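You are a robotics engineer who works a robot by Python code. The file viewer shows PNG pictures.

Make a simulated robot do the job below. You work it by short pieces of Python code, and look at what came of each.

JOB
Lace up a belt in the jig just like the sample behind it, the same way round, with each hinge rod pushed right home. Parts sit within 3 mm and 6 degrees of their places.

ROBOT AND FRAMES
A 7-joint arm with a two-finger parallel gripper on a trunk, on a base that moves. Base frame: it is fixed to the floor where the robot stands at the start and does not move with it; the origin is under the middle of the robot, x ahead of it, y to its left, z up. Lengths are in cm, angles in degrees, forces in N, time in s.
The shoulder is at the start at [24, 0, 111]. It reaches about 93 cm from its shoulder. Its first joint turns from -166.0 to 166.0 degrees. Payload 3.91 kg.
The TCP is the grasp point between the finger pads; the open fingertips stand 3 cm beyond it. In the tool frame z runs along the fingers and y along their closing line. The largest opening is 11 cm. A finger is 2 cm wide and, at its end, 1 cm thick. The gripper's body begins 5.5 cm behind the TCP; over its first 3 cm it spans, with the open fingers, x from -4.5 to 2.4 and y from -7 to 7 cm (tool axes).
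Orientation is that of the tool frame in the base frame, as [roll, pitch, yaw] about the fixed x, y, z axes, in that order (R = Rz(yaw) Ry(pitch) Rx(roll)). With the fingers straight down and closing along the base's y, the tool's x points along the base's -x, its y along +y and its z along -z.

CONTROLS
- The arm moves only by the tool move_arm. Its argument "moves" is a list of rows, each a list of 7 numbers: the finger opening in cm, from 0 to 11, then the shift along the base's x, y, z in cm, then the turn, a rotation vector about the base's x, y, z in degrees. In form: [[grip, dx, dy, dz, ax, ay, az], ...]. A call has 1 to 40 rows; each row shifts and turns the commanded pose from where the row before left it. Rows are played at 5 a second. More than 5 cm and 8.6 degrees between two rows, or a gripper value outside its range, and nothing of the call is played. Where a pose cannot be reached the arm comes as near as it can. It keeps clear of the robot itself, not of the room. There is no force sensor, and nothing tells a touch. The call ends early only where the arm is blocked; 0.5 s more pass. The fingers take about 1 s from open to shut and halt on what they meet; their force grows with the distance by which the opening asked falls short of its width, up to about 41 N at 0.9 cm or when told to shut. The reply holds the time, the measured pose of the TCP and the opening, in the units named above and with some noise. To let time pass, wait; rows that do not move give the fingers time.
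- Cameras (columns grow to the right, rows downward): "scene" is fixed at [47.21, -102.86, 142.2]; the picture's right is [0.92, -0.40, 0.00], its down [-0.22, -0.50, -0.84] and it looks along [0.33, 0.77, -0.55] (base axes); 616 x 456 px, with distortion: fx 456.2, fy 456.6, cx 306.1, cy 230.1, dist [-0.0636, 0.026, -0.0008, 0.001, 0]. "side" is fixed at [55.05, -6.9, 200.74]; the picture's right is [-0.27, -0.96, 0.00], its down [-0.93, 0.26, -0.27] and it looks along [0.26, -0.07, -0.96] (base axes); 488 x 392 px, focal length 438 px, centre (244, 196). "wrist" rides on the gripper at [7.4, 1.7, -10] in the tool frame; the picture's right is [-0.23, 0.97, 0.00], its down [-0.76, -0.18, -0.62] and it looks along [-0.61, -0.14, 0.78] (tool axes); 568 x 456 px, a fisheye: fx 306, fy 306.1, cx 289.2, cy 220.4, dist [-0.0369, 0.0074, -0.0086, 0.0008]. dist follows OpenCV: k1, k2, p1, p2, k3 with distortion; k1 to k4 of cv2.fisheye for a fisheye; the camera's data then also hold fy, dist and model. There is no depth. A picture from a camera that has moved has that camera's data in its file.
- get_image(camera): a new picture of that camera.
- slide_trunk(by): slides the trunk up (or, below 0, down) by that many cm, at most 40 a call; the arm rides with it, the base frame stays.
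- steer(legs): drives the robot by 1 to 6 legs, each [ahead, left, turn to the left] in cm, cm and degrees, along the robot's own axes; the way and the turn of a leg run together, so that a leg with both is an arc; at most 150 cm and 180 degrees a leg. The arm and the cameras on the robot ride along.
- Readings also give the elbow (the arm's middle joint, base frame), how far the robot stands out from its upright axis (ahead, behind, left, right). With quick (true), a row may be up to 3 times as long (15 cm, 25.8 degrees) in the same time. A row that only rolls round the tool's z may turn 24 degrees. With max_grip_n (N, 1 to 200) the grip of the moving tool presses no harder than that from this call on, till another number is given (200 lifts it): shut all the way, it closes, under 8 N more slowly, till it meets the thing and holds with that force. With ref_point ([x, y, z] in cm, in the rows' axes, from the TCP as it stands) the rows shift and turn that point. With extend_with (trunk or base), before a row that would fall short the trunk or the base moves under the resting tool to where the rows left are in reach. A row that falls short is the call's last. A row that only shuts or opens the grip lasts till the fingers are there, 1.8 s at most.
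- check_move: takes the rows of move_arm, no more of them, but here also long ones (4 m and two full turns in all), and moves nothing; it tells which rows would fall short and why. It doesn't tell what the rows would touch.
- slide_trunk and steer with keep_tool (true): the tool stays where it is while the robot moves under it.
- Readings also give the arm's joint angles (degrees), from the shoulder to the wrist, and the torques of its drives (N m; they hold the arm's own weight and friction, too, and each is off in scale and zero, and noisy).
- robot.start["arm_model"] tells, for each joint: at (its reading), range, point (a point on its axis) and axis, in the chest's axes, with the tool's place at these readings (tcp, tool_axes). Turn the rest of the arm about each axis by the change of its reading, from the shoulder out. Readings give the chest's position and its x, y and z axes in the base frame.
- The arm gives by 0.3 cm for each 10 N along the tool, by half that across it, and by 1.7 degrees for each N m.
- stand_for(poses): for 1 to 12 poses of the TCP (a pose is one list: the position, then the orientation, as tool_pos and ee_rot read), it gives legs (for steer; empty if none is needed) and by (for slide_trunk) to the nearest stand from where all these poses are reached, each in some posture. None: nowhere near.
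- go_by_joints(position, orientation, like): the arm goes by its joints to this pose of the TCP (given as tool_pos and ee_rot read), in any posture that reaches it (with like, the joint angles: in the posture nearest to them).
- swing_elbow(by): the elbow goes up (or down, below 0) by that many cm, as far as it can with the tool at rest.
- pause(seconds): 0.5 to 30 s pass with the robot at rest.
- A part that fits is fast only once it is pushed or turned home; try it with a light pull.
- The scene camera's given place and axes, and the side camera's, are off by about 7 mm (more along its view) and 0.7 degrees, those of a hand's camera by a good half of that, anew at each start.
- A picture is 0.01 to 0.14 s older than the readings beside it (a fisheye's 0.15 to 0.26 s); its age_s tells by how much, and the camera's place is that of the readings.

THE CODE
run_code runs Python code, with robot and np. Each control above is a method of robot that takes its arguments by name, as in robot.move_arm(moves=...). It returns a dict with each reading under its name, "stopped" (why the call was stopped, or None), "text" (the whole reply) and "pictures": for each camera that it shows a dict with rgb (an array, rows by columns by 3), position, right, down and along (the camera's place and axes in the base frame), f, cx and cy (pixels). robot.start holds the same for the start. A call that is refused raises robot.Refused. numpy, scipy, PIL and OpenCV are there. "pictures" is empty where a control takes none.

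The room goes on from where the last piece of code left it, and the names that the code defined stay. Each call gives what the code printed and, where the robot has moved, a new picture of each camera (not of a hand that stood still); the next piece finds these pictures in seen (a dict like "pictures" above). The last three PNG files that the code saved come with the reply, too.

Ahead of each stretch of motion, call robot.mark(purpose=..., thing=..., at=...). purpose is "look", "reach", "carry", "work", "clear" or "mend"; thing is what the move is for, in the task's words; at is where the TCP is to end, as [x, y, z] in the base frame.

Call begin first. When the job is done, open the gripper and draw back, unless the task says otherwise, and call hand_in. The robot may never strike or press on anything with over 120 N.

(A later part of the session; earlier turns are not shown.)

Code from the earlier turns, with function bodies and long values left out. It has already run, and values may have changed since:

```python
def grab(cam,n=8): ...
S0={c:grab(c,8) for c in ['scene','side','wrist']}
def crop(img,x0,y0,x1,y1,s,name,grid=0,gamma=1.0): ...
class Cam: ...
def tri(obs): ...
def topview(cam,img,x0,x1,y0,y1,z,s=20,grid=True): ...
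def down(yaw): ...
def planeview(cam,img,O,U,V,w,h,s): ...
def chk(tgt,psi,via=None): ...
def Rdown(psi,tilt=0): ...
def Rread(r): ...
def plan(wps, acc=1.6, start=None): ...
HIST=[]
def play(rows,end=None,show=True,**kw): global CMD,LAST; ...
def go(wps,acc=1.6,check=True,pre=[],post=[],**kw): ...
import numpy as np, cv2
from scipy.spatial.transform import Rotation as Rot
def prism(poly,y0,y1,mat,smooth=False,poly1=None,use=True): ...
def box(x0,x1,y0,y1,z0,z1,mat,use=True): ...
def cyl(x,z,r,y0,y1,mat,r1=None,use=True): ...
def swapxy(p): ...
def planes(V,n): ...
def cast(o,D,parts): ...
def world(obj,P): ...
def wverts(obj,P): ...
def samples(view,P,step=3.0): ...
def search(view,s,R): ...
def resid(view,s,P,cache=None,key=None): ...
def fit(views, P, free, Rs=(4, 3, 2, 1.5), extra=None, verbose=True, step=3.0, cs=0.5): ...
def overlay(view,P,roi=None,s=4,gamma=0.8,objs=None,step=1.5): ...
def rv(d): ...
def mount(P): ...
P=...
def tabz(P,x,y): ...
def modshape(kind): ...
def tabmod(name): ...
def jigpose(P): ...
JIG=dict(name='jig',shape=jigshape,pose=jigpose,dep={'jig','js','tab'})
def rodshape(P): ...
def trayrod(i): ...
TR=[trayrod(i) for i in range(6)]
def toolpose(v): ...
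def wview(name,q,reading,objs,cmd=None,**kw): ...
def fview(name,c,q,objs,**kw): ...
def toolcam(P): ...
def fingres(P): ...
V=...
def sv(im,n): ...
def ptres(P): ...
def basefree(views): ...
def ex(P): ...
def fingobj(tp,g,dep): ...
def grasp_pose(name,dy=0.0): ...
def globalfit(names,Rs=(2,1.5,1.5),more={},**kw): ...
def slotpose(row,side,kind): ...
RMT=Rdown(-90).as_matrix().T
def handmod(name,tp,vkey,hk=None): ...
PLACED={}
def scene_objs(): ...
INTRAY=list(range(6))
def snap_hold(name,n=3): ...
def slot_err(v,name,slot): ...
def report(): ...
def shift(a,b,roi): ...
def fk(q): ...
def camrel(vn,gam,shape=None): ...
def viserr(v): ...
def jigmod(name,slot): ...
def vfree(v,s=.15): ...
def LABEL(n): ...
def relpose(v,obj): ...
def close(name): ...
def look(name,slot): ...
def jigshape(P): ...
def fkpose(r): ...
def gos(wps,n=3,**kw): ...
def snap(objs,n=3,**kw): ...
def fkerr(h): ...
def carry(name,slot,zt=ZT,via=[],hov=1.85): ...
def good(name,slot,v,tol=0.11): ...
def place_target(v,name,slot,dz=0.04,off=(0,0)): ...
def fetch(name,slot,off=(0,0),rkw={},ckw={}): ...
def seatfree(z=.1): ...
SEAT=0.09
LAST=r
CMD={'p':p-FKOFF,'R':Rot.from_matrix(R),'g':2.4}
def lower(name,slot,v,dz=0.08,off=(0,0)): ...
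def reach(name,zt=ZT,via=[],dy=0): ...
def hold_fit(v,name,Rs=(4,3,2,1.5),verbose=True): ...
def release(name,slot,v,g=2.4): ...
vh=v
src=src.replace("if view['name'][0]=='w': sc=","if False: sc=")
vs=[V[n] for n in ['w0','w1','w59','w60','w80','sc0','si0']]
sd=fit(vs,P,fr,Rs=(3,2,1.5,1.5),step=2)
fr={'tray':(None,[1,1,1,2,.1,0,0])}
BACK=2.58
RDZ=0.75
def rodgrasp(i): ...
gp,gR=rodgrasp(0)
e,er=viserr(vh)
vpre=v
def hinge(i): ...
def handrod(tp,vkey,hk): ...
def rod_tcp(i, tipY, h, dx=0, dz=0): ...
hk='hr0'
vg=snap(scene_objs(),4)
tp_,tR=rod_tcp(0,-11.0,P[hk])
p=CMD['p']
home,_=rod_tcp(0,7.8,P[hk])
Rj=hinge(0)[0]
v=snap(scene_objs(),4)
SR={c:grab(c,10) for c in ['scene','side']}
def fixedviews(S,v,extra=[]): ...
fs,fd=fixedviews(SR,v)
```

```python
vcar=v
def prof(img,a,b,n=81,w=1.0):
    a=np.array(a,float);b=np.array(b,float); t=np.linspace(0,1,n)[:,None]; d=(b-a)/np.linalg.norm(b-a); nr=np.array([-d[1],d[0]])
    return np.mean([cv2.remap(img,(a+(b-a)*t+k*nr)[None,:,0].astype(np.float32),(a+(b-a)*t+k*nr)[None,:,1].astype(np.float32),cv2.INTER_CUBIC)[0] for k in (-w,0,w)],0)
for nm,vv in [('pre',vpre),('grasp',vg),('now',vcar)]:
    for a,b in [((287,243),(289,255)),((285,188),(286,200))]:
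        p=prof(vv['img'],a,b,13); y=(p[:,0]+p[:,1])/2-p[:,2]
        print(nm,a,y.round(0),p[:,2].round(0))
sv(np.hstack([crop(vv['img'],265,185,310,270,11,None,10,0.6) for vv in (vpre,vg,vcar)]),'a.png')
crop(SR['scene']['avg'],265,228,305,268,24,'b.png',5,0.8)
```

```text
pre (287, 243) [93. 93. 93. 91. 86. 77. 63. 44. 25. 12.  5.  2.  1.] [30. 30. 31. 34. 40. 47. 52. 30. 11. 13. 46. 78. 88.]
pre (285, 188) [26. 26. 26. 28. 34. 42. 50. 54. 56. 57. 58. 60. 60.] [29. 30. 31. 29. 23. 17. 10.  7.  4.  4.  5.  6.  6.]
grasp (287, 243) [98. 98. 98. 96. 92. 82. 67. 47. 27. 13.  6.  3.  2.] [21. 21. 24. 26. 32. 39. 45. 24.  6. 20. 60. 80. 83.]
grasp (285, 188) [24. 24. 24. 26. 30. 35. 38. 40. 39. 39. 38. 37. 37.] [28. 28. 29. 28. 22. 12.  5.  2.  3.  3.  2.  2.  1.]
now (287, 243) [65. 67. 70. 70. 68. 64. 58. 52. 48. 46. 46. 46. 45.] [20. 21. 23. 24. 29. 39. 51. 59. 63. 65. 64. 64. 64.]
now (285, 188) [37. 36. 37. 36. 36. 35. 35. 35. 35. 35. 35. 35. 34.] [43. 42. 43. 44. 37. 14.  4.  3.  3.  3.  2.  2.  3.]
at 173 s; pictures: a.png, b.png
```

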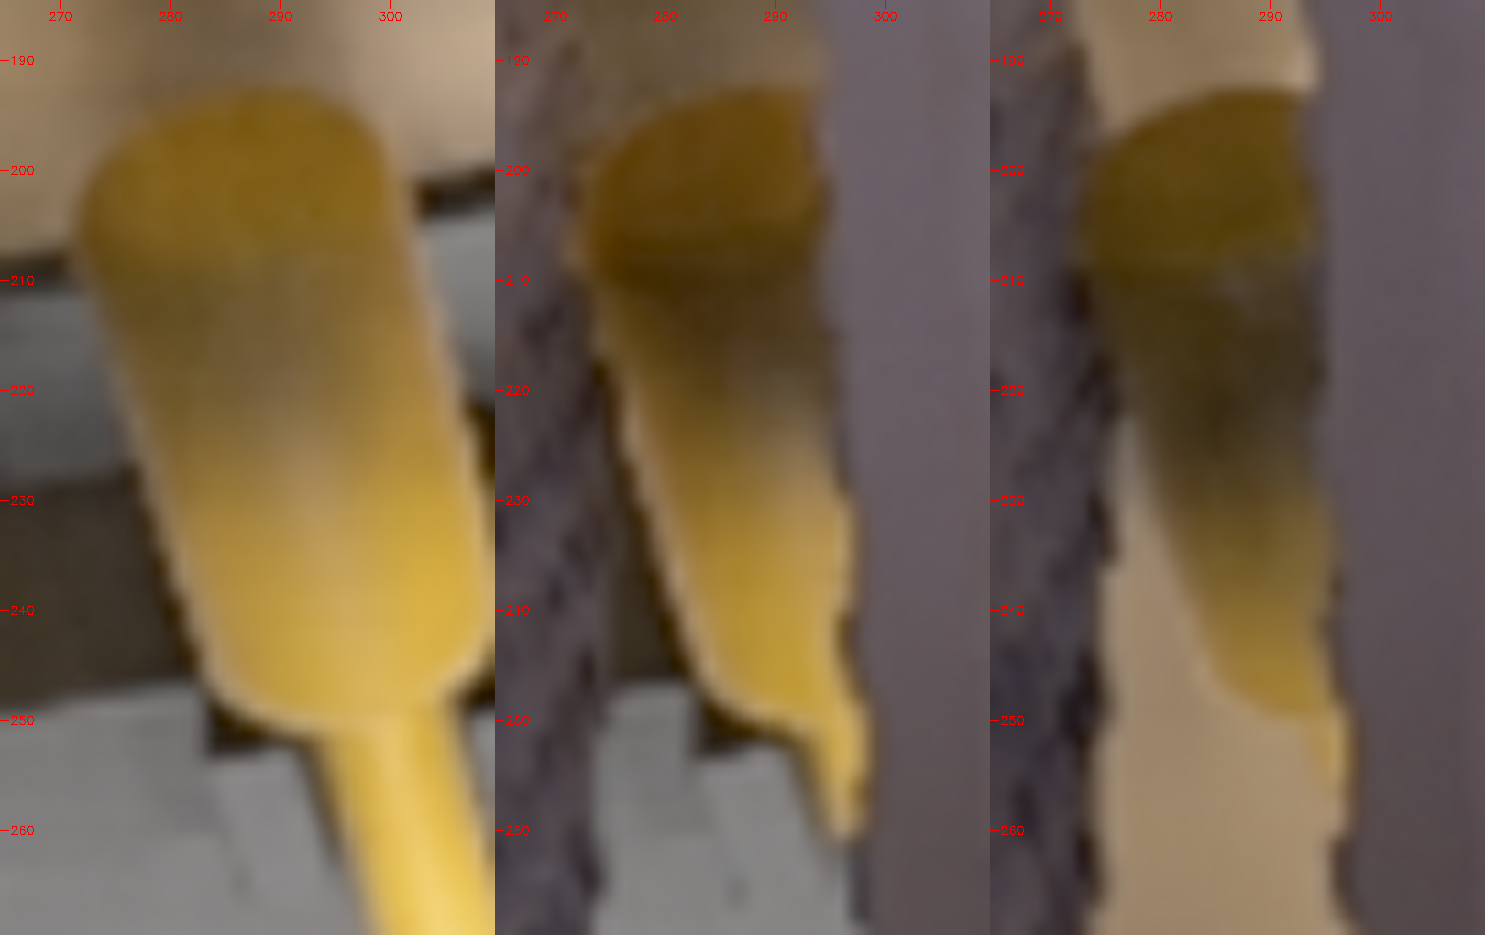

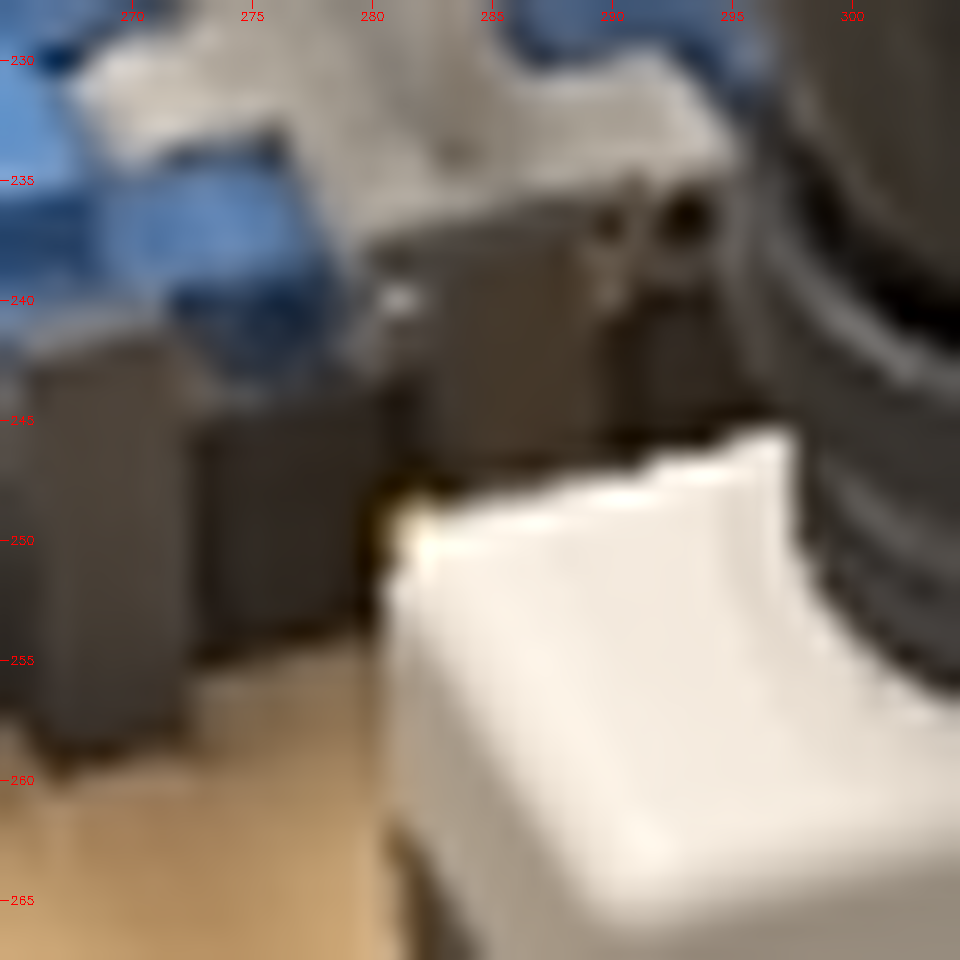

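```python
v=vcar; v['skip']=['rod']; fit([v],P,vfree(v,.08),Rs=(3,2,1.5),step=2); print(*viserr(v)); v['skip']=[]
def rodjig(v,i,Q=None):
    Q=Q or P; R,t=v['objs'][0]['pose'](Q); Rj,tj=hinge(i)
    return Rj.T@(t-tj),Rj.T@(t+R[:,1]*Q['rs'][2]-tj)
print('shoulder, tip in hinge frame',rodjig(v,0))
R,t=v['objs'][0]['pose'](P); tip=t+R[:,1]*P['rs'][2]; cs=V['sc0']['cam'](P); cd=V['si0']['cam'](P)
print('tip px',cs.proj(tip),'per cm x,y,z',[(cs.proj(tip+d)-cs.proj(tip)).round(2) for d in np.eye(3)])
im=SR['scene']['avg']; yl=(im[...,0]+im[...,1])/2-im[...,2]; print(yl[244:254,277:287].round(0))
def lateral(cam,img,A,B,ss,feat,half=3.5):
    out=[]
    for s in ss:
        X=A+(B-A)*s; u=cam.proj(X); d=cam.proj(X+(B-A)*0.01)-u; d/=np.linalg.norm(d); n=np.array([-d[1],d[0]])
        o=np.arange(-half,half+.01,0.25); g=(u+o[None,:,None]*n+np.arange(-2,2.1,0.5)[:,None,None]*d).astype(np.float32)
        p=cv2.remap(feat(img).astype(np.float32),g[...,0],g[...,1],cv2.INTER_CUBIC).mean(0)
        bg=np.interp(o,[o[1],o[-2]],[p[:3].mean(),p[-3:].mean()]); q=np.clip(p-bg-0.25*(p-bg).max(),0,None)
        sx=(cam.proj(X+[1,0,0])-u)@n; out.append(((q*o).sum()/q.sum()/sx,(p-bg).max()))
    return np.array(out)
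fy=lambda im:(im[...,0]+im[...,1])/2-im[...,2]; fl=lambda im:(im[...,0]+im[...,1])/2
ss=np.linspace(0.12,0.92,9)
for f in (fy,fl): print('held',lateral(cd,SR['side']['avg'],t,tip,ss,f).T)
for k in (0,2):
    Rr,tr=TR[k]['pose'](P)
    for f in (fy,fl): print('tray',k,lateral(cd,S0['side']['avg'],tr,tr+Rr[:,1]*P['rs'][2],ss,f)[:,0])
sv(overlay(v,P,(0,0,340,260),4),'a.png')
```

```text
R 1.5 w83:499/0.18
[ 0.02 -0.09  0.17] [ 0.01 -0.16 -0.22]
shoulder, tip in hinge frame (array([  0.029, -26.626,   0.166]), array([  0.089, -11.09 ,   0.17 ]))
tip px [281.289 247.919] per cm x,y,z [array([ 4.42, -1.08]), array([-1.67, -2.51]), array([-0.13, -3.89])]
[[ 1.  4.  6.  8.  9.  8. 10. 13. 16. 17.]
 [ 6.  8.  8.  8.  8.  8. 11. 13. 16. 17.]
 [ 8.  9.  9. 10.  9. 10. 11. 14. 16. 17.]
 [ 9.  9. 10. 11. 14. 15. 15. 14. 16. 17.]
 [ 9.  9. 11. 16. 22. 27. 22. 17. 16. 17.]
 [ 9.  9. 13. 23. 36. 39. 29. 20. 18. 18.]
 [ 9.  9. 13. 23. 37. 38. 26. 19. 19. 20.]
 [ 9.  9. 12. 18. 27. 30. 25. 21. 20. 20.]
 [ 9.  9. 10. 15. 20. 23. 23. 22. 20. 20.]
 [10. 11. 13. 16. 19. 22. 23. 22. 21. 20.]]
held [[-0.041  0.006  0.008 -0.044 -0.029 -0.035 -0.025 -0.049 -0.006]
 [63.865 68.408 60.023 50.195 55.196 57.706 60.568 57.402 58.844]]
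held [[-0.062  0.025  0.022 -0.056 -0.022 -0.029 -0.023 -0.095  0.158]
 [83.897 84.125 78.491 60.401 76.618 72.302 75.701 72.923 19.159]]
tray 0 [ 0.015  0.013  0.009  0.001  0.003 -0.007  0.003  0.    -0.002]
tray 0 [ 0.009  0.011  0.011 -0.002  0.    -0.016  0.001 -0.008 -0.005]
tray 2 [ 0.024  0.006  0.003  0.021 -0.005 -0.006  0.     0.014 -0.007]
tray 2 [ 0.027  0.007 -0.005  0.036 -0.008 -0.013 -0.006  0.013 -0.02 ]
at 173 s; pictures: a.png
```

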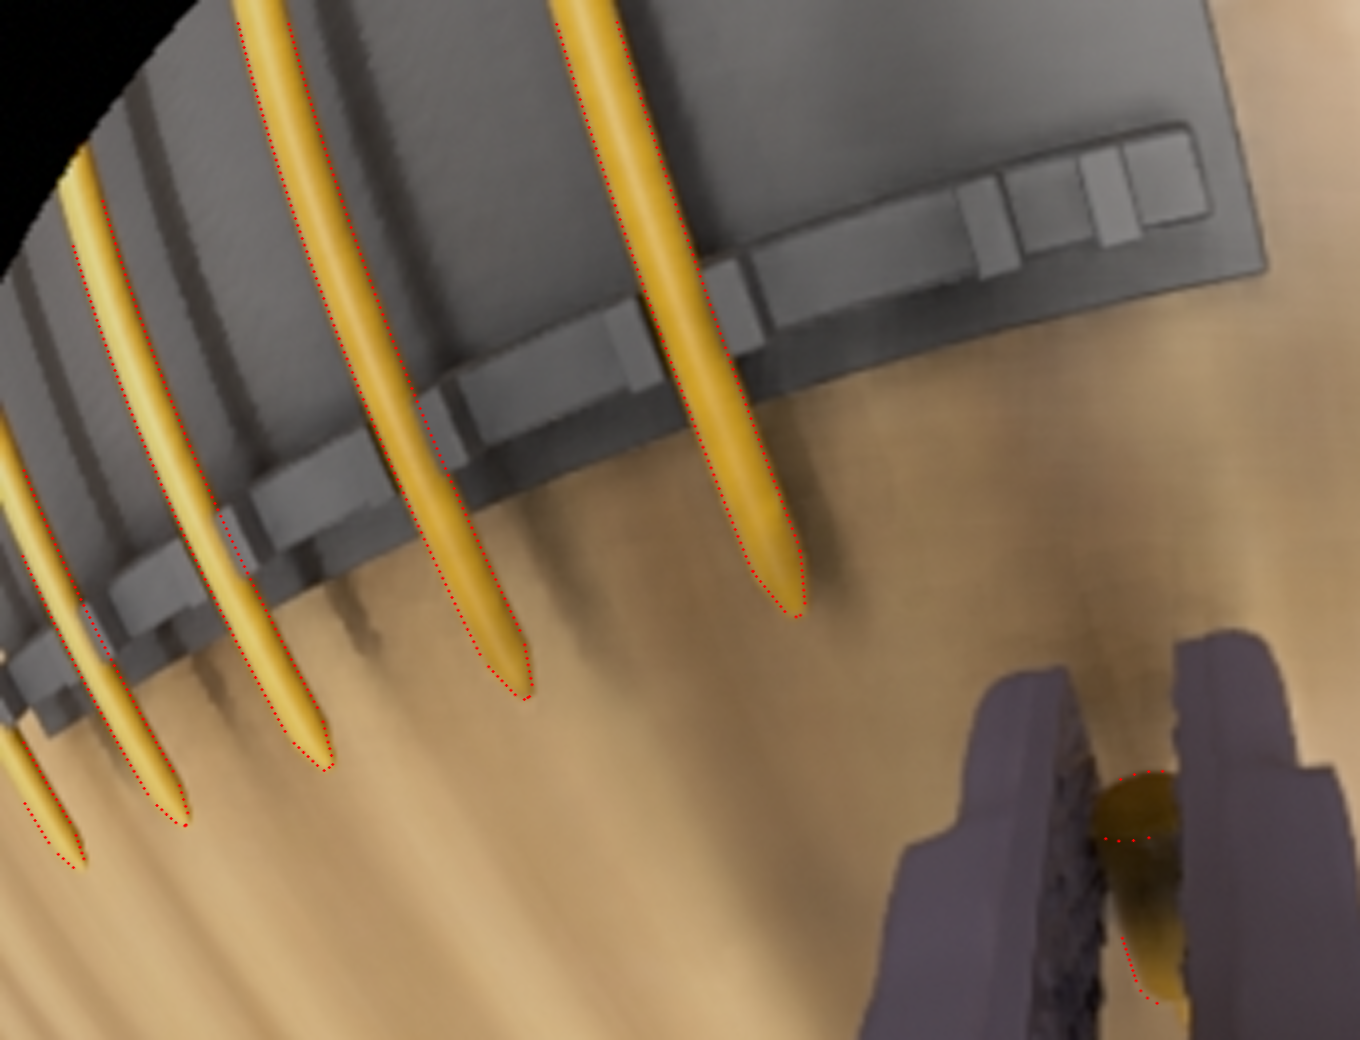

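```python
def force(r,r0,show=True):
    # force on the tool from the change of the drive torques (wrist joints weigh most)
    _,_,J,_=fk(r['joint angles']); d=np.array(r['joint torques'])-np.array(r0['joint torques']); W=1/np.array([.7,1.0,.8,.8,.15,.12,.1])
    A=np.c_[J[:3].T,J[3:].T]*W[:,None]; reg=np.diag([.02,.02,.02,4,4,4])
    x=np.linalg.lstsq(np.vstack([A,reg]),np.r_[-d*W,np.zeros(6)],rcond=None)[0]
    if show: print('   force on tool',x[:3].round(1),'moment',x[3:].round(2))
    return x
R0=LAST; Rj=hinge(0)[0]; tipY=-11.09
robot.mark(purpose='work',thing='hinge rod',at=[float(x) for x in home])
base=CMD['p']+Rj@[-0.05,0,-0.11]-Rj@[0,tipY,0]     # TCP command = base + tip Y along the hinge
gos([dict(p=base+Rj@[0,-9.8,0],thru=True,v=0.9),dict(p=base+Rj@[0,-7.2,0],v=0.6)],acc=0.6,n=2); force(LAST,R0); print(*fkerr(HIST[-1]))
v=snap(scene_objs(),4); v['objs'].insert(0,handrod(v['tp'],'v_'+v['name'],hk)); SR={c:grab(c,6) for c in ['scene','side']}
v['skip']=['rod']; fit([v],P,vfree(v,.08),Rs=(3,2,1.5),step=2); print(*viserr(v),rodjig(v,0)); v['skip']=[]
fs,fd=fixedviews(SR,v)
sv(np.hstack([crop(vv['img'],265,185,310,270,8,None,10,0.6) for vv in (vcar,v)]),'a.png'); sv(overlay(fs,P,(245,205,325,285),10),'b.png'); sv(overlay(fd,P,(270,190,380,260),9),'c.png')
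```

```text
t 175.4 rows 10 cmd [ 73.027 -43.237  87.196] err [ 0.053 -0.163  0.164] rot [ 0.095 -0.226 -0.255] grip 1.04 stopped None J [-43.0, 108.0, 104.5, 132.0, 85.9, 67.5, 5.7] Tq [0.29, 13.21, -7.62, -0.66, 0.16, 0.1, -0.14]
   force on tool [-0.3  0.5  1.6] moment [-0.06 -0.   -0.09]
[-0.15 -0.08  0.23] [-0.02 -0.26 -0.21]
R 1.5 w84:200/0.14
[ 0.04 -0.11  0.22] [-0.   -0.26 -0.22] (array([  0.003, -22.757,   0.109]), array([ 0.062, -7.221,  0.11 ]))
at 175 s; pictures: scene, wrist, side, a.png, b.png, c.png
```

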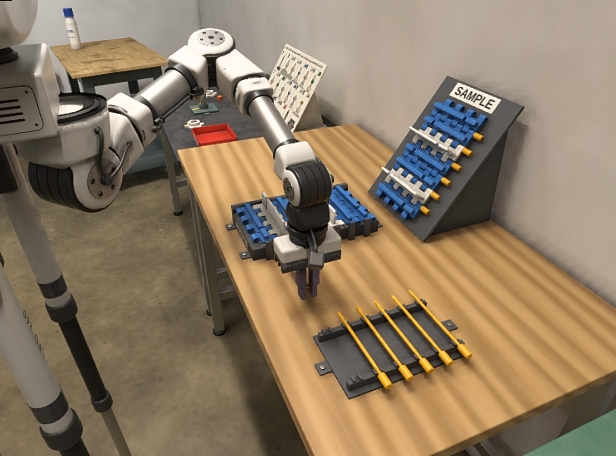

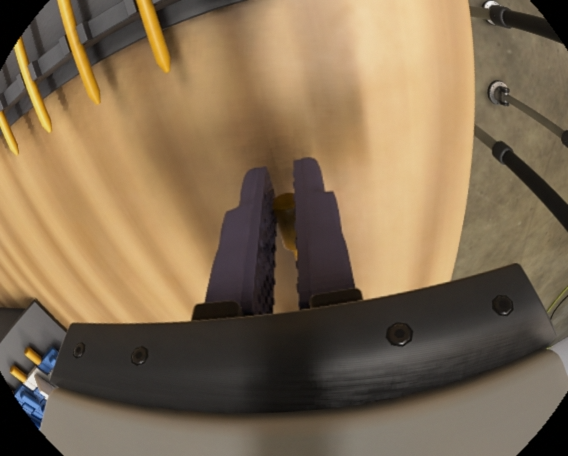

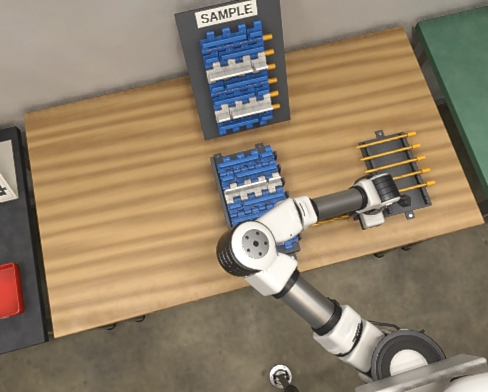

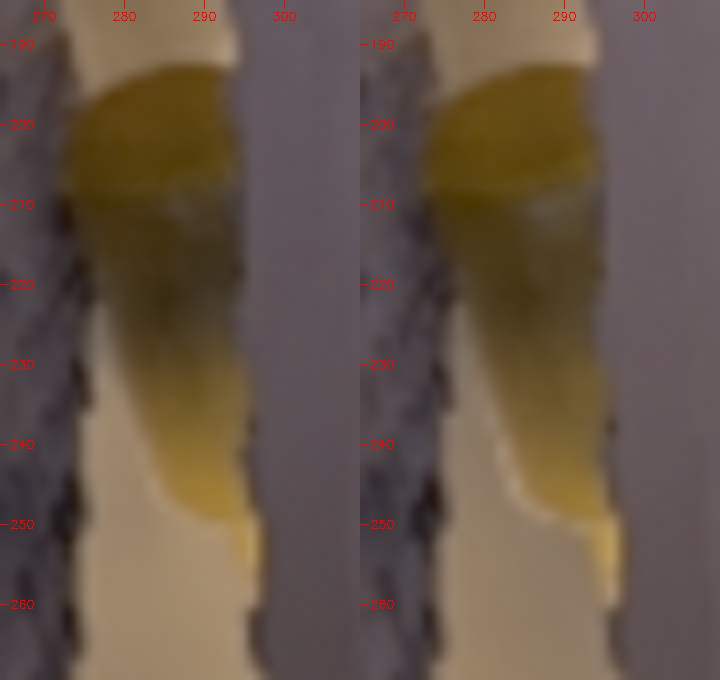

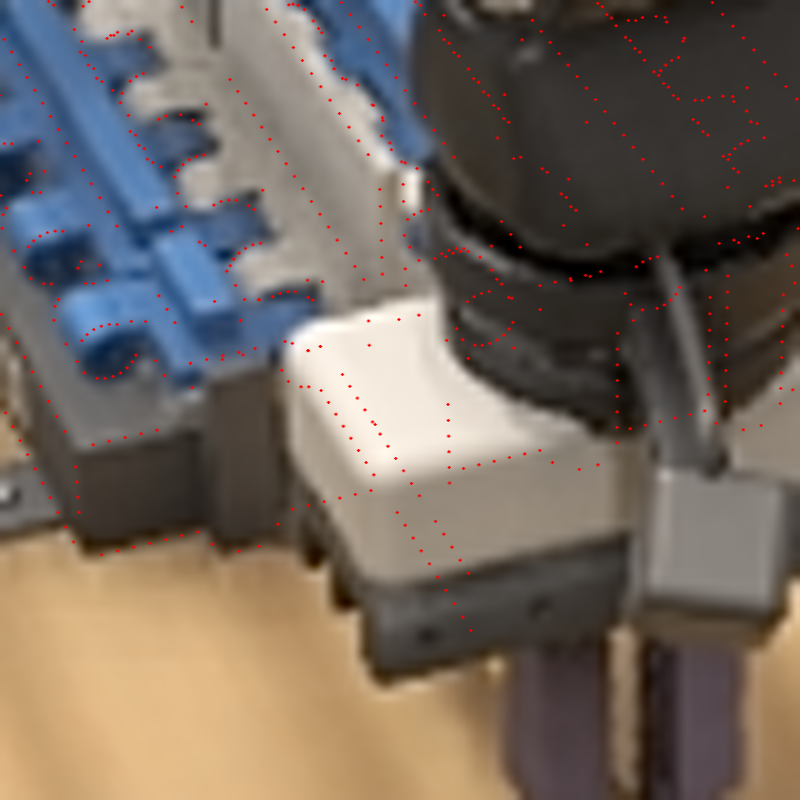

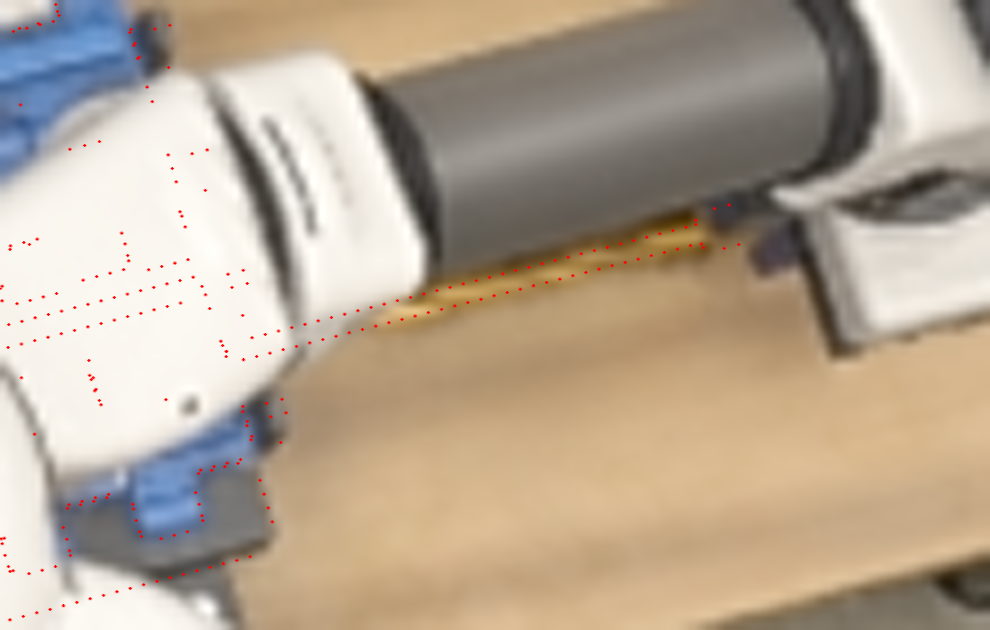

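```python
base=base+Rj@[0,0,-0.09]
gos([dict(p=base+Rj@[0,-2.8,0],v=1.0)],acc=0.6,n=0); f=force(LAST,R0); print(*fkerr(HIST[-1]))
assert abs(f[1])<8
gos([dict(p=base+Rj@[0,6.4,0],v=1.3)],acc=0.6,n=2); f=force(LAST,R0); print(*fkerr(HIST[-1]))
def rodsnap(i,hk,n=4):
    v=snap(scene_objs(),n); v['objs'].insert(0,handrod(v['tp'],'v_'+v['name'],hk))
    v['skip']=['rod']+list(PLACED); fit([v],P,vfree(v,.12),Rs=(4,3,2,1.5),step=2.5); v['skip']=[]
    print('   vis',*viserr(v),'shoulder, tip',*rodjig(v,i)); return v
v=rodsnap(0,hk)
sv(overlay(v,P,(60,150,420,330),5),'a.png'); SR=grab('scene',6); crop(SR['avg'],220,170,340,280,9,'b.png',10,0.8)
```

```text
t 177.1 rows 7 cmd [ 73.084 -38.838  87.106] err [ 0.066 -0.022  0.084] rot [-0.004 -0.124 -0.254] grip 1.04 stopped None J [-50.8, 108.7, 105.1, 134.1, 86.6, 66.4, 11.5] Tq [0.22, 13.42, -7.87, -0.37, 0.08, 0.08, 0.0]
   force on tool [0.2 0.4 0.4] moment [-0.01 -0.02  0.02]
[-0.2   0.    0.07] [-0.06 -0.26 -0.22]
t 179.6 rows 12 cmd [ 73.204 -29.638  87.105] err [ 0.076 -0.102  0.155] rot [ 0.095 -0.226 -0.255] grip 1.04 stopped None J [-67.4, 106.7, 103.3, 135.1, 87.4, 68.9, 26.3] Tq [0.44, 13.93, -7.22, -0.55, 0.1, 0.1, -0.11]
   force on tool [-0.2  0.4  1.9] moment [-0.05 -0.03 -0.07]
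[-0.1  -0.1   0.27] [-0.05 -0.27 -0.19]
R 1.5 w85:365/0.17
   vis [-0.   -0.07  0.14] [-0.01 -0.24 -0.23] shoulder, tip [-0.036 -9.114 -0.061] [ 0.026  6.422 -0.063]
at 180 s; pictures: scene, wrist, side, a.png, b.png
```

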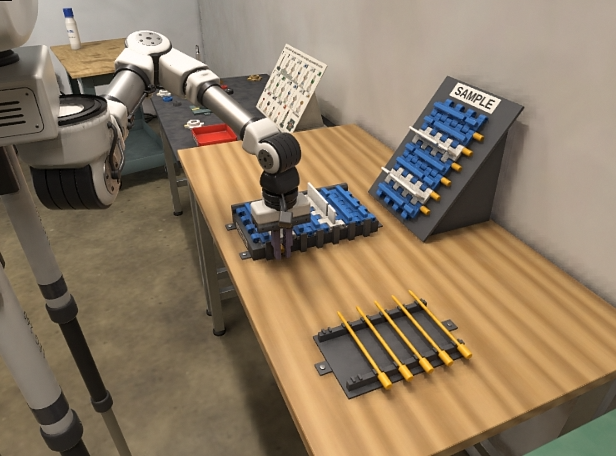

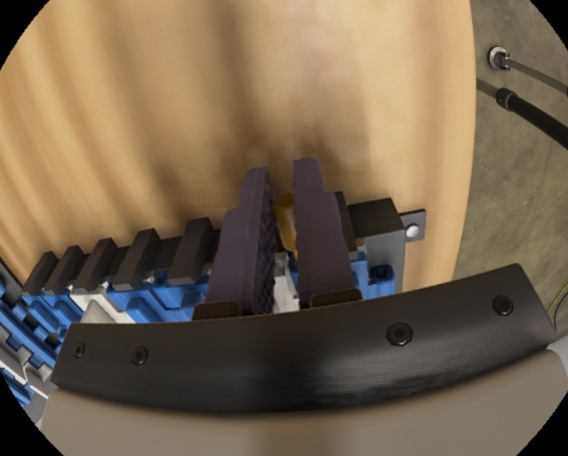

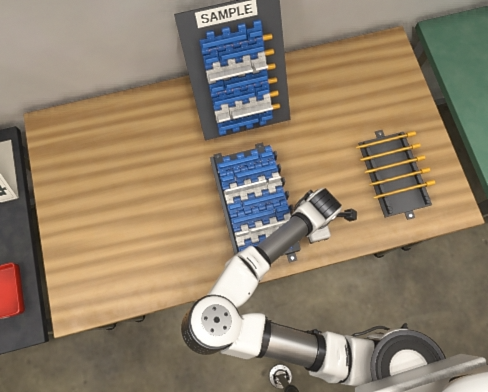

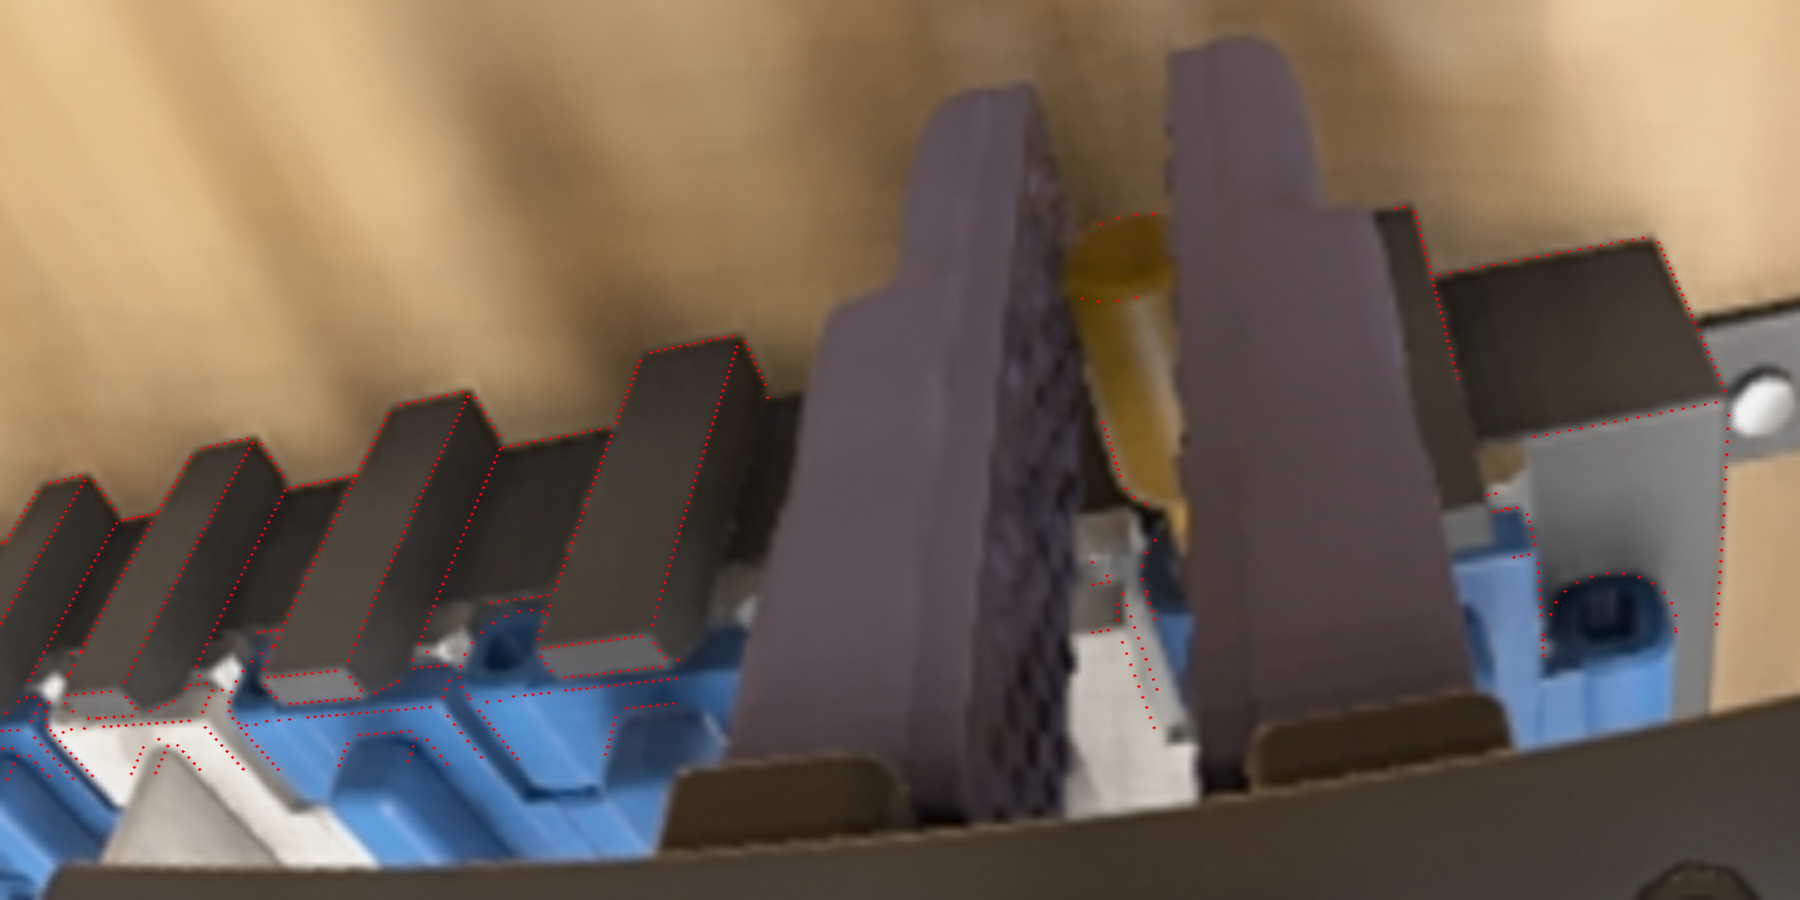

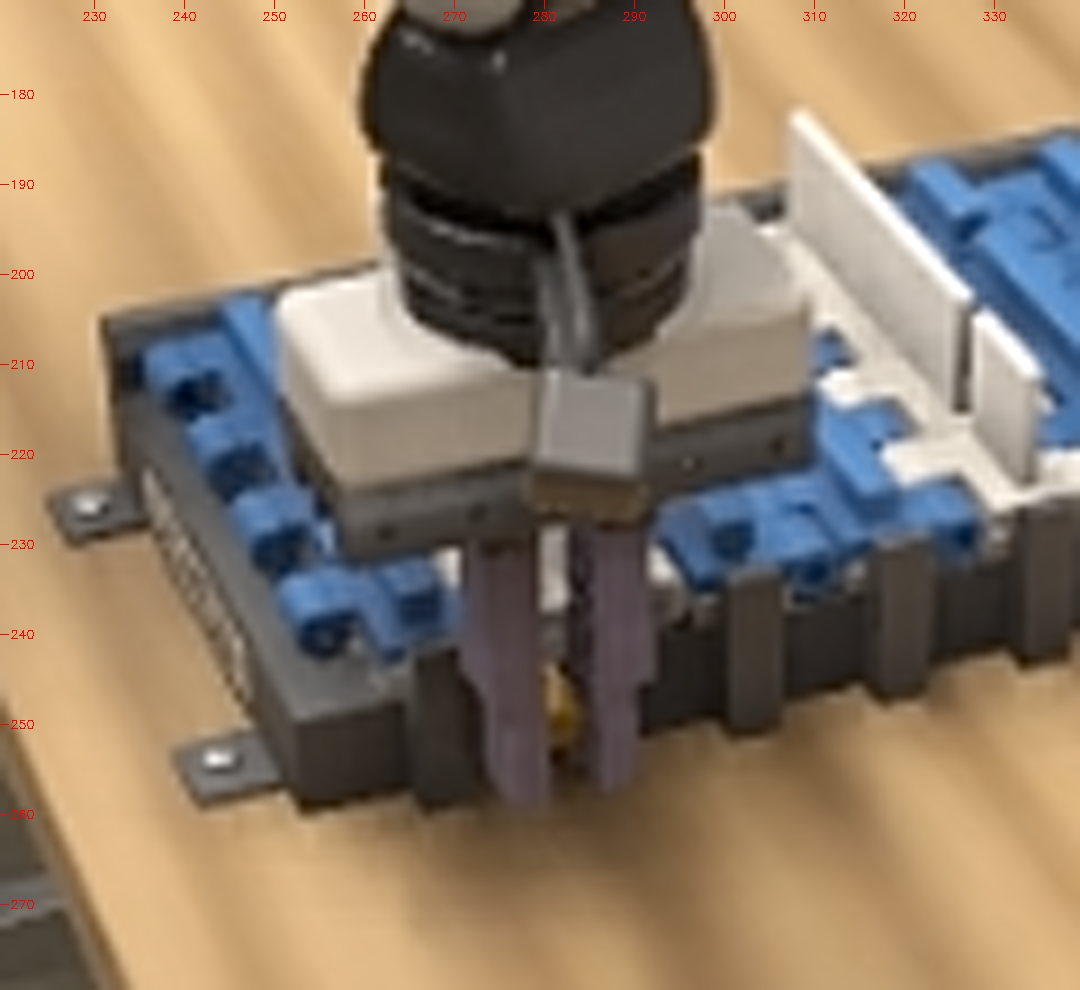

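```python
R1=LAST; base=base+Rj@[0.02,0,0.04]; PV=[v]
def step(Y,i=0,n=2,vv=0.4):
    gos([dict(p=base+Rj@[0,Y,0],v=vv)],acc=0.5,n=n,check=False); f=force(LAST,R1); v=rodsnap(i,hk); PV.append(v); return f,v
f,v=step(7.45)
if abs(f[1])<25: f,v=step(7.85)
sv(np.vstack([overlay(w,P,(200,190,410,300),6) for w in PV[1:]]),'a.png')
```

```text
t 180.9 rows 6 cmd [ 73.237 -28.589  87.145] err [ 0.033 -0.141  0.085] rot [ 0.096 -0.126 -0.154] grip 1.04 stopped None J [-68.8, 106.8, 103.4, 134.8, 87.3, 68.8, 28.1] Tq [0.65, 13.49, -7.63, -0.37, 0.23, 0.05, -0.1]
   force on tool [-0.4  0.3 -0.2] moment [-0.05  0.04  0.02]
R 1.5 w86:393/0.17
   vis [ 0.05 -0.14  0.08] [-0.01 -0.23 -0.23] shoulder, tip [ 0.039 -8.138 -0.083] [ 0.101  7.398 -0.085]
t 181.9 rows 4 cmd [ 73.243 -28.189  87.145] err [ 0.027 -0.371  0.165] rot [-0.407 -0.318 -0.253] grip 1.04 stopped None J [-69.4, 106.7, 103.4, 134.8, 87.1, 68.5, 28.9] Tq [-2.38, 14.33, -6.1, -2.11, 0.75, 1.25, -0.07]
   force on tool [-0.4 -6.9  1.1] moment [0.08 0.01 0.03]
R 1.5 w87:374/0.16
   vis [ 0.02 -0.38  0.09] [-0.44 -0.26 -0.4 ] shoulder, tip [ 0.019 -7.978 -0.085] [ 0.128  7.557 -0.204]
at 182 s; pictures: scene, wrist, side, a.png
```

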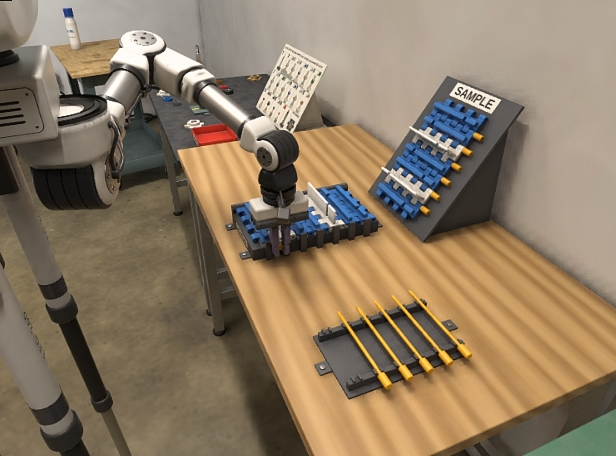

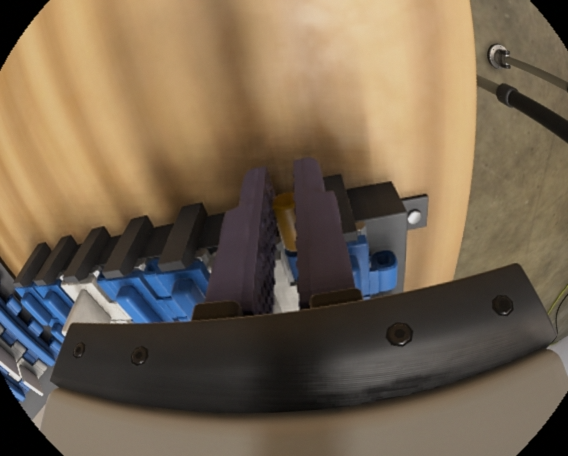

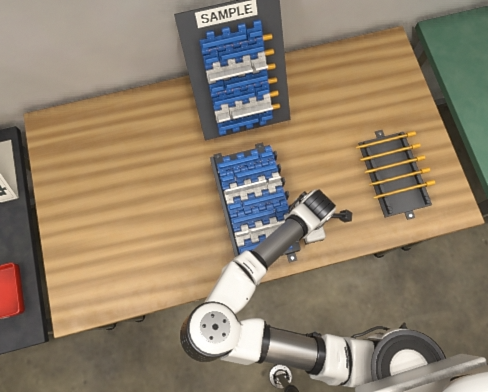

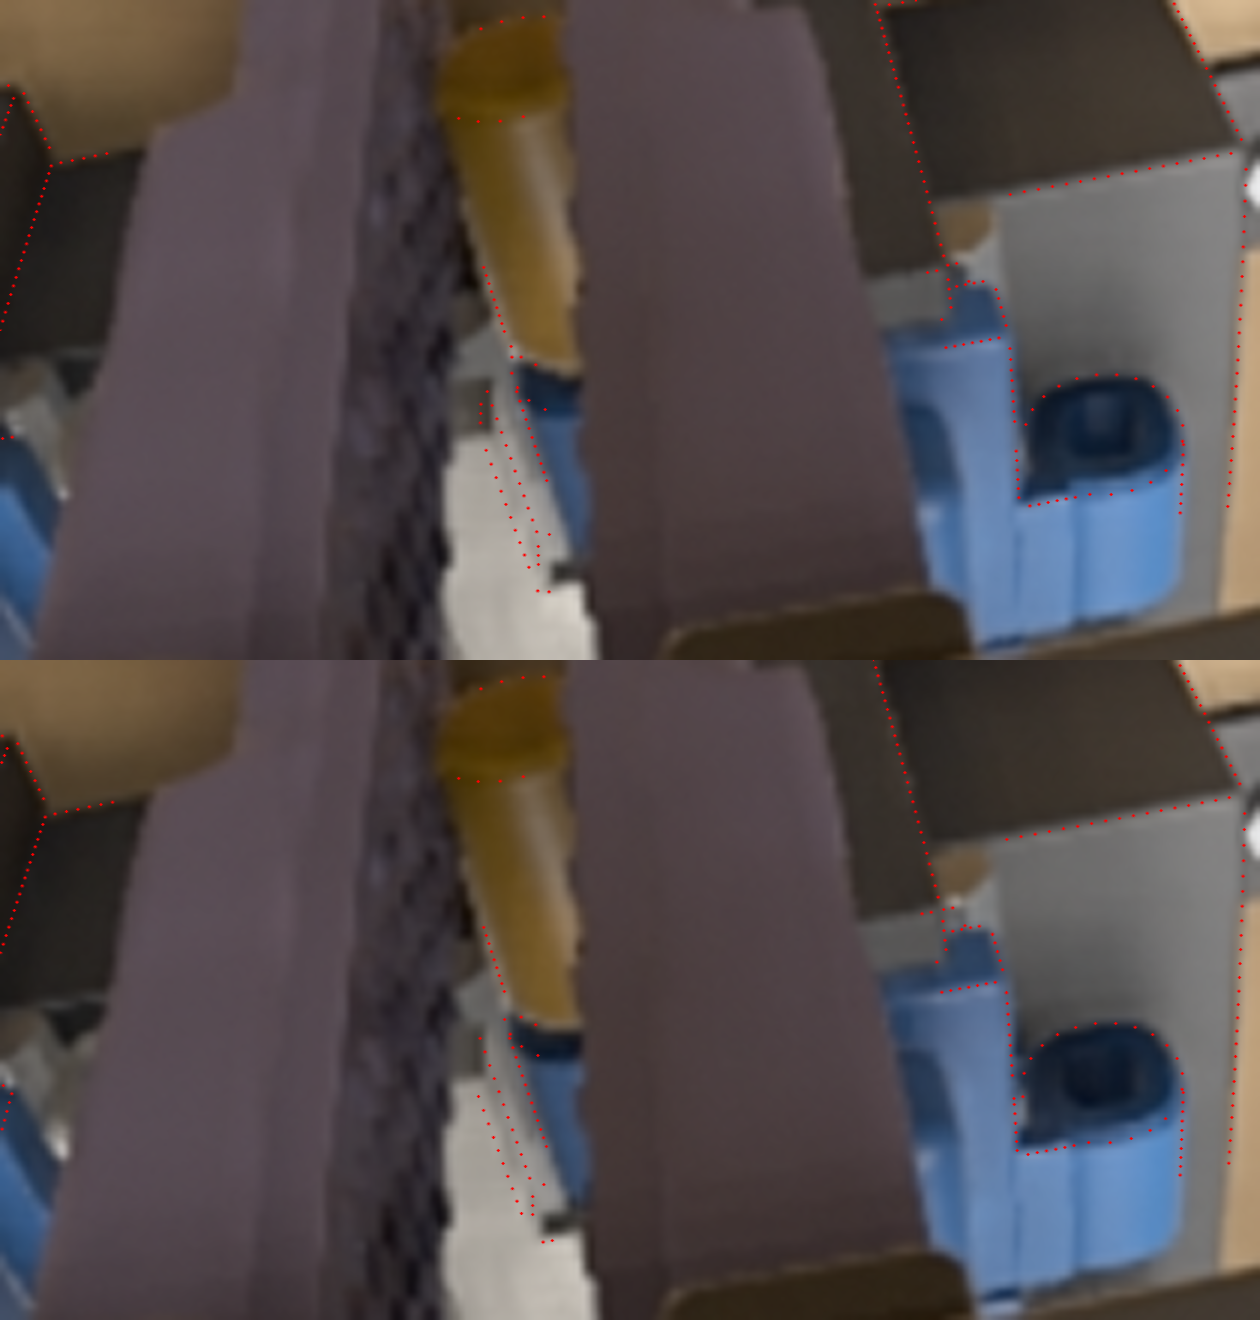

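```python
base=base+Rj@[0,0,0.08]
f,v=step(8.2)
sv(np.vstack([overlay(w,P,(200,190,410,300),6) for w in PV[-2:]]),'a.png')
```

```text
t 182.8 rows 4 cmd [ 73.247 -27.839  87.225] err [ 0.043 -0.691  0.105] rot [-0.799  0.187 -0.155] grip 1.04 stopped None J [-69.7, 106.6, 103.3, 134.5, 86.5, 68.4, 29.5] Tq [-5.01, 16.45, -5.19, -3.95, 1.59, 2.71, -0.11]
   force on tool [ -0.8 -15.   -0.4] moment [ 0.04  0.03 -0.  ]
R 1.5 w88:385/0.17
   vis [ 0.04 -0.71  0.06] [-0.86  0.07 -0.27] shoulder, tip [ 0.031 -7.971 -0.062] [ 0.105  7.563 -0.295]
at 183 s; pictures: scene, wrist, side, a.png
```

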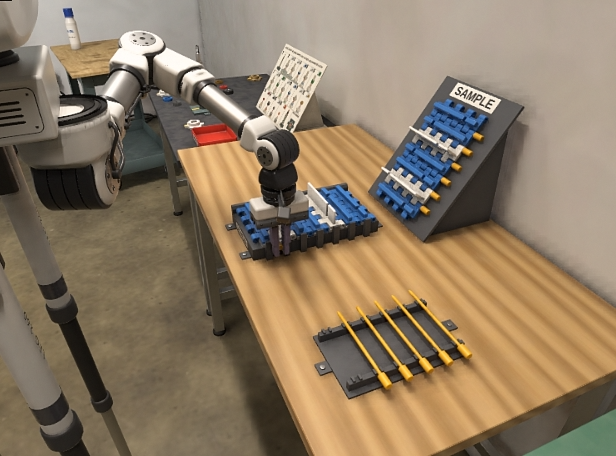

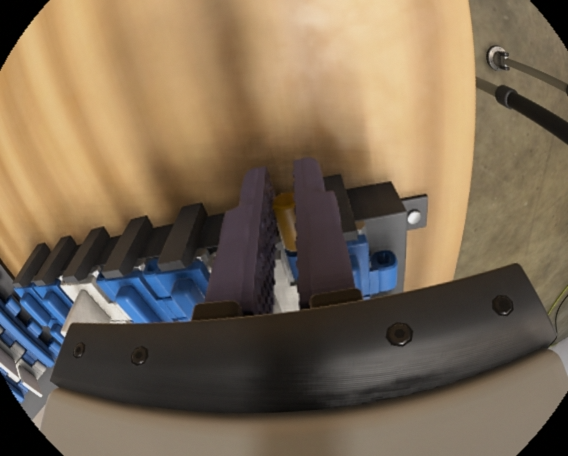

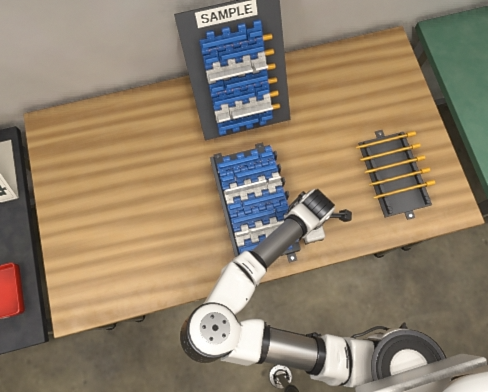

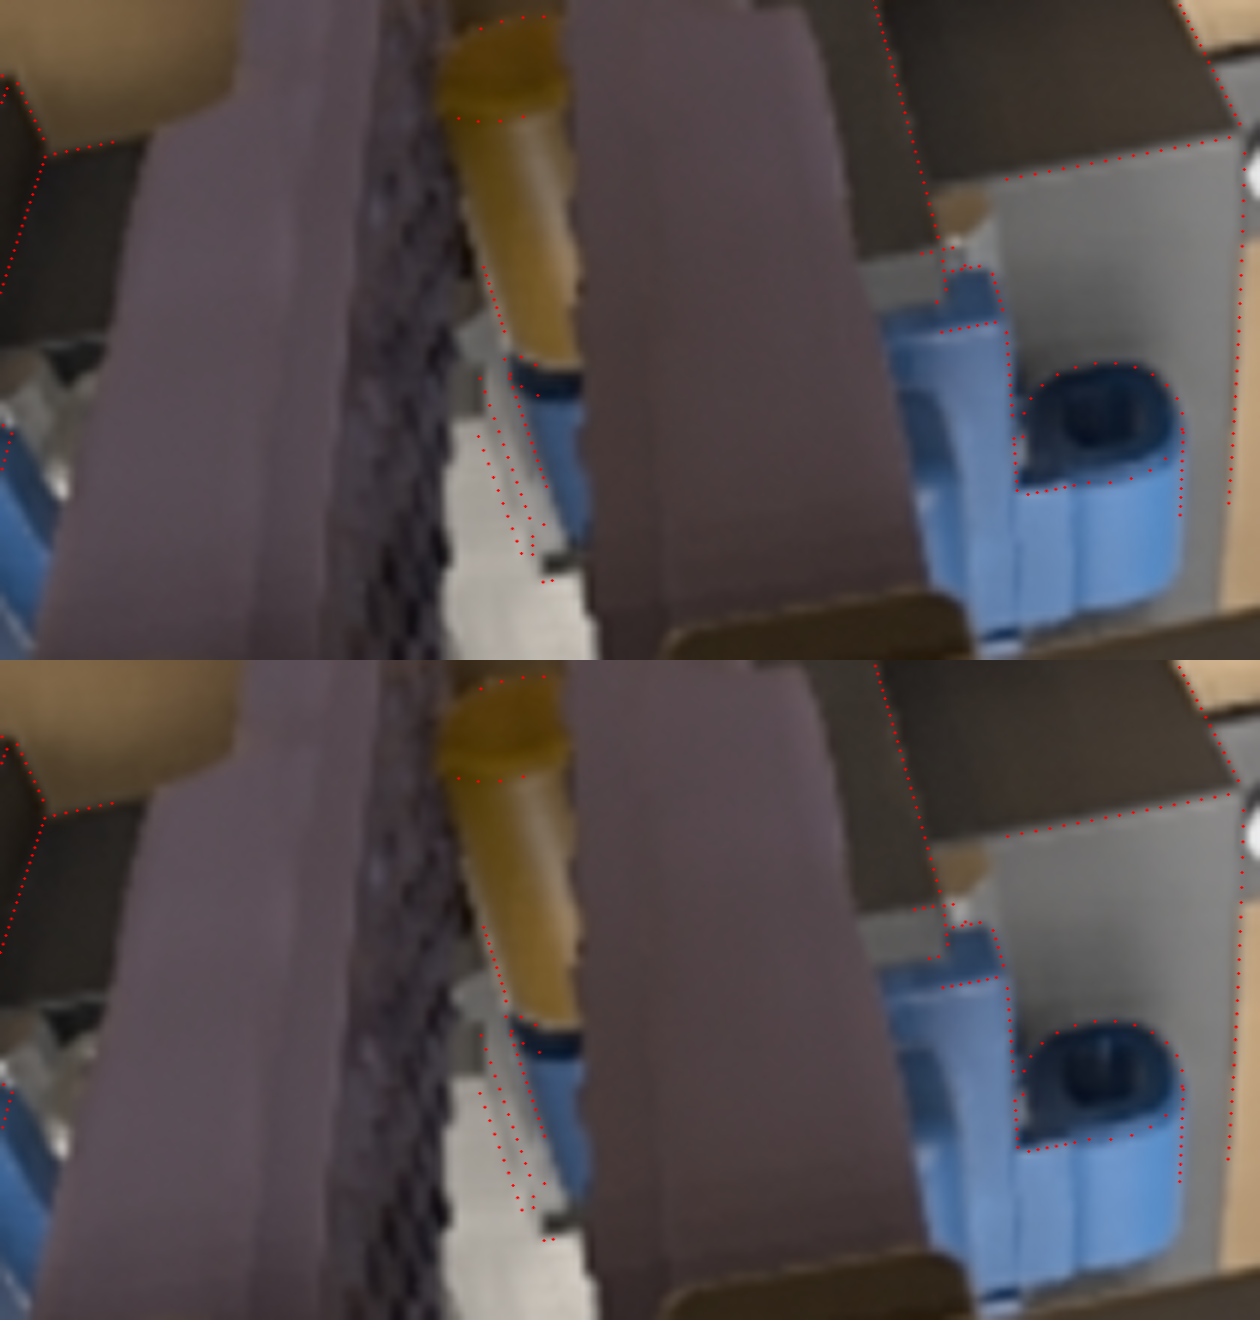

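```python
f,v=step(7.3)
sv(np.vstack([overlay(w,P,(200,190,410,300),6) for w in PV[-2:]]),'a.png')
```

```text
t 184.1 rows 6 cmd [ 73.236 -28.739  87.225] err [ 0.214 -0.261  0.085] rot [0.    0.176 0.146] grip 1.04 stopped None J [-68.6, 106.9, 103.2, 134.6, 86.7, 69.0, 27.9] Tq [0.38, 13.49, -7.54, -0.49, 0.08, 0.1, -0.07]
   force on tool [ 0.1  0.  -0.6] moment [ 0.01 -0.    0.03]
R 1.5 w89:383/0.16
   vis [ 0.06 -0.1   0.11] [-0.06  0.06  0.06] shoulder, tip [ 0.032 -8.249  0.031] [0.016 7.287 0.015]
at 184 s; pictures: scene, wrist, side, a.png
```

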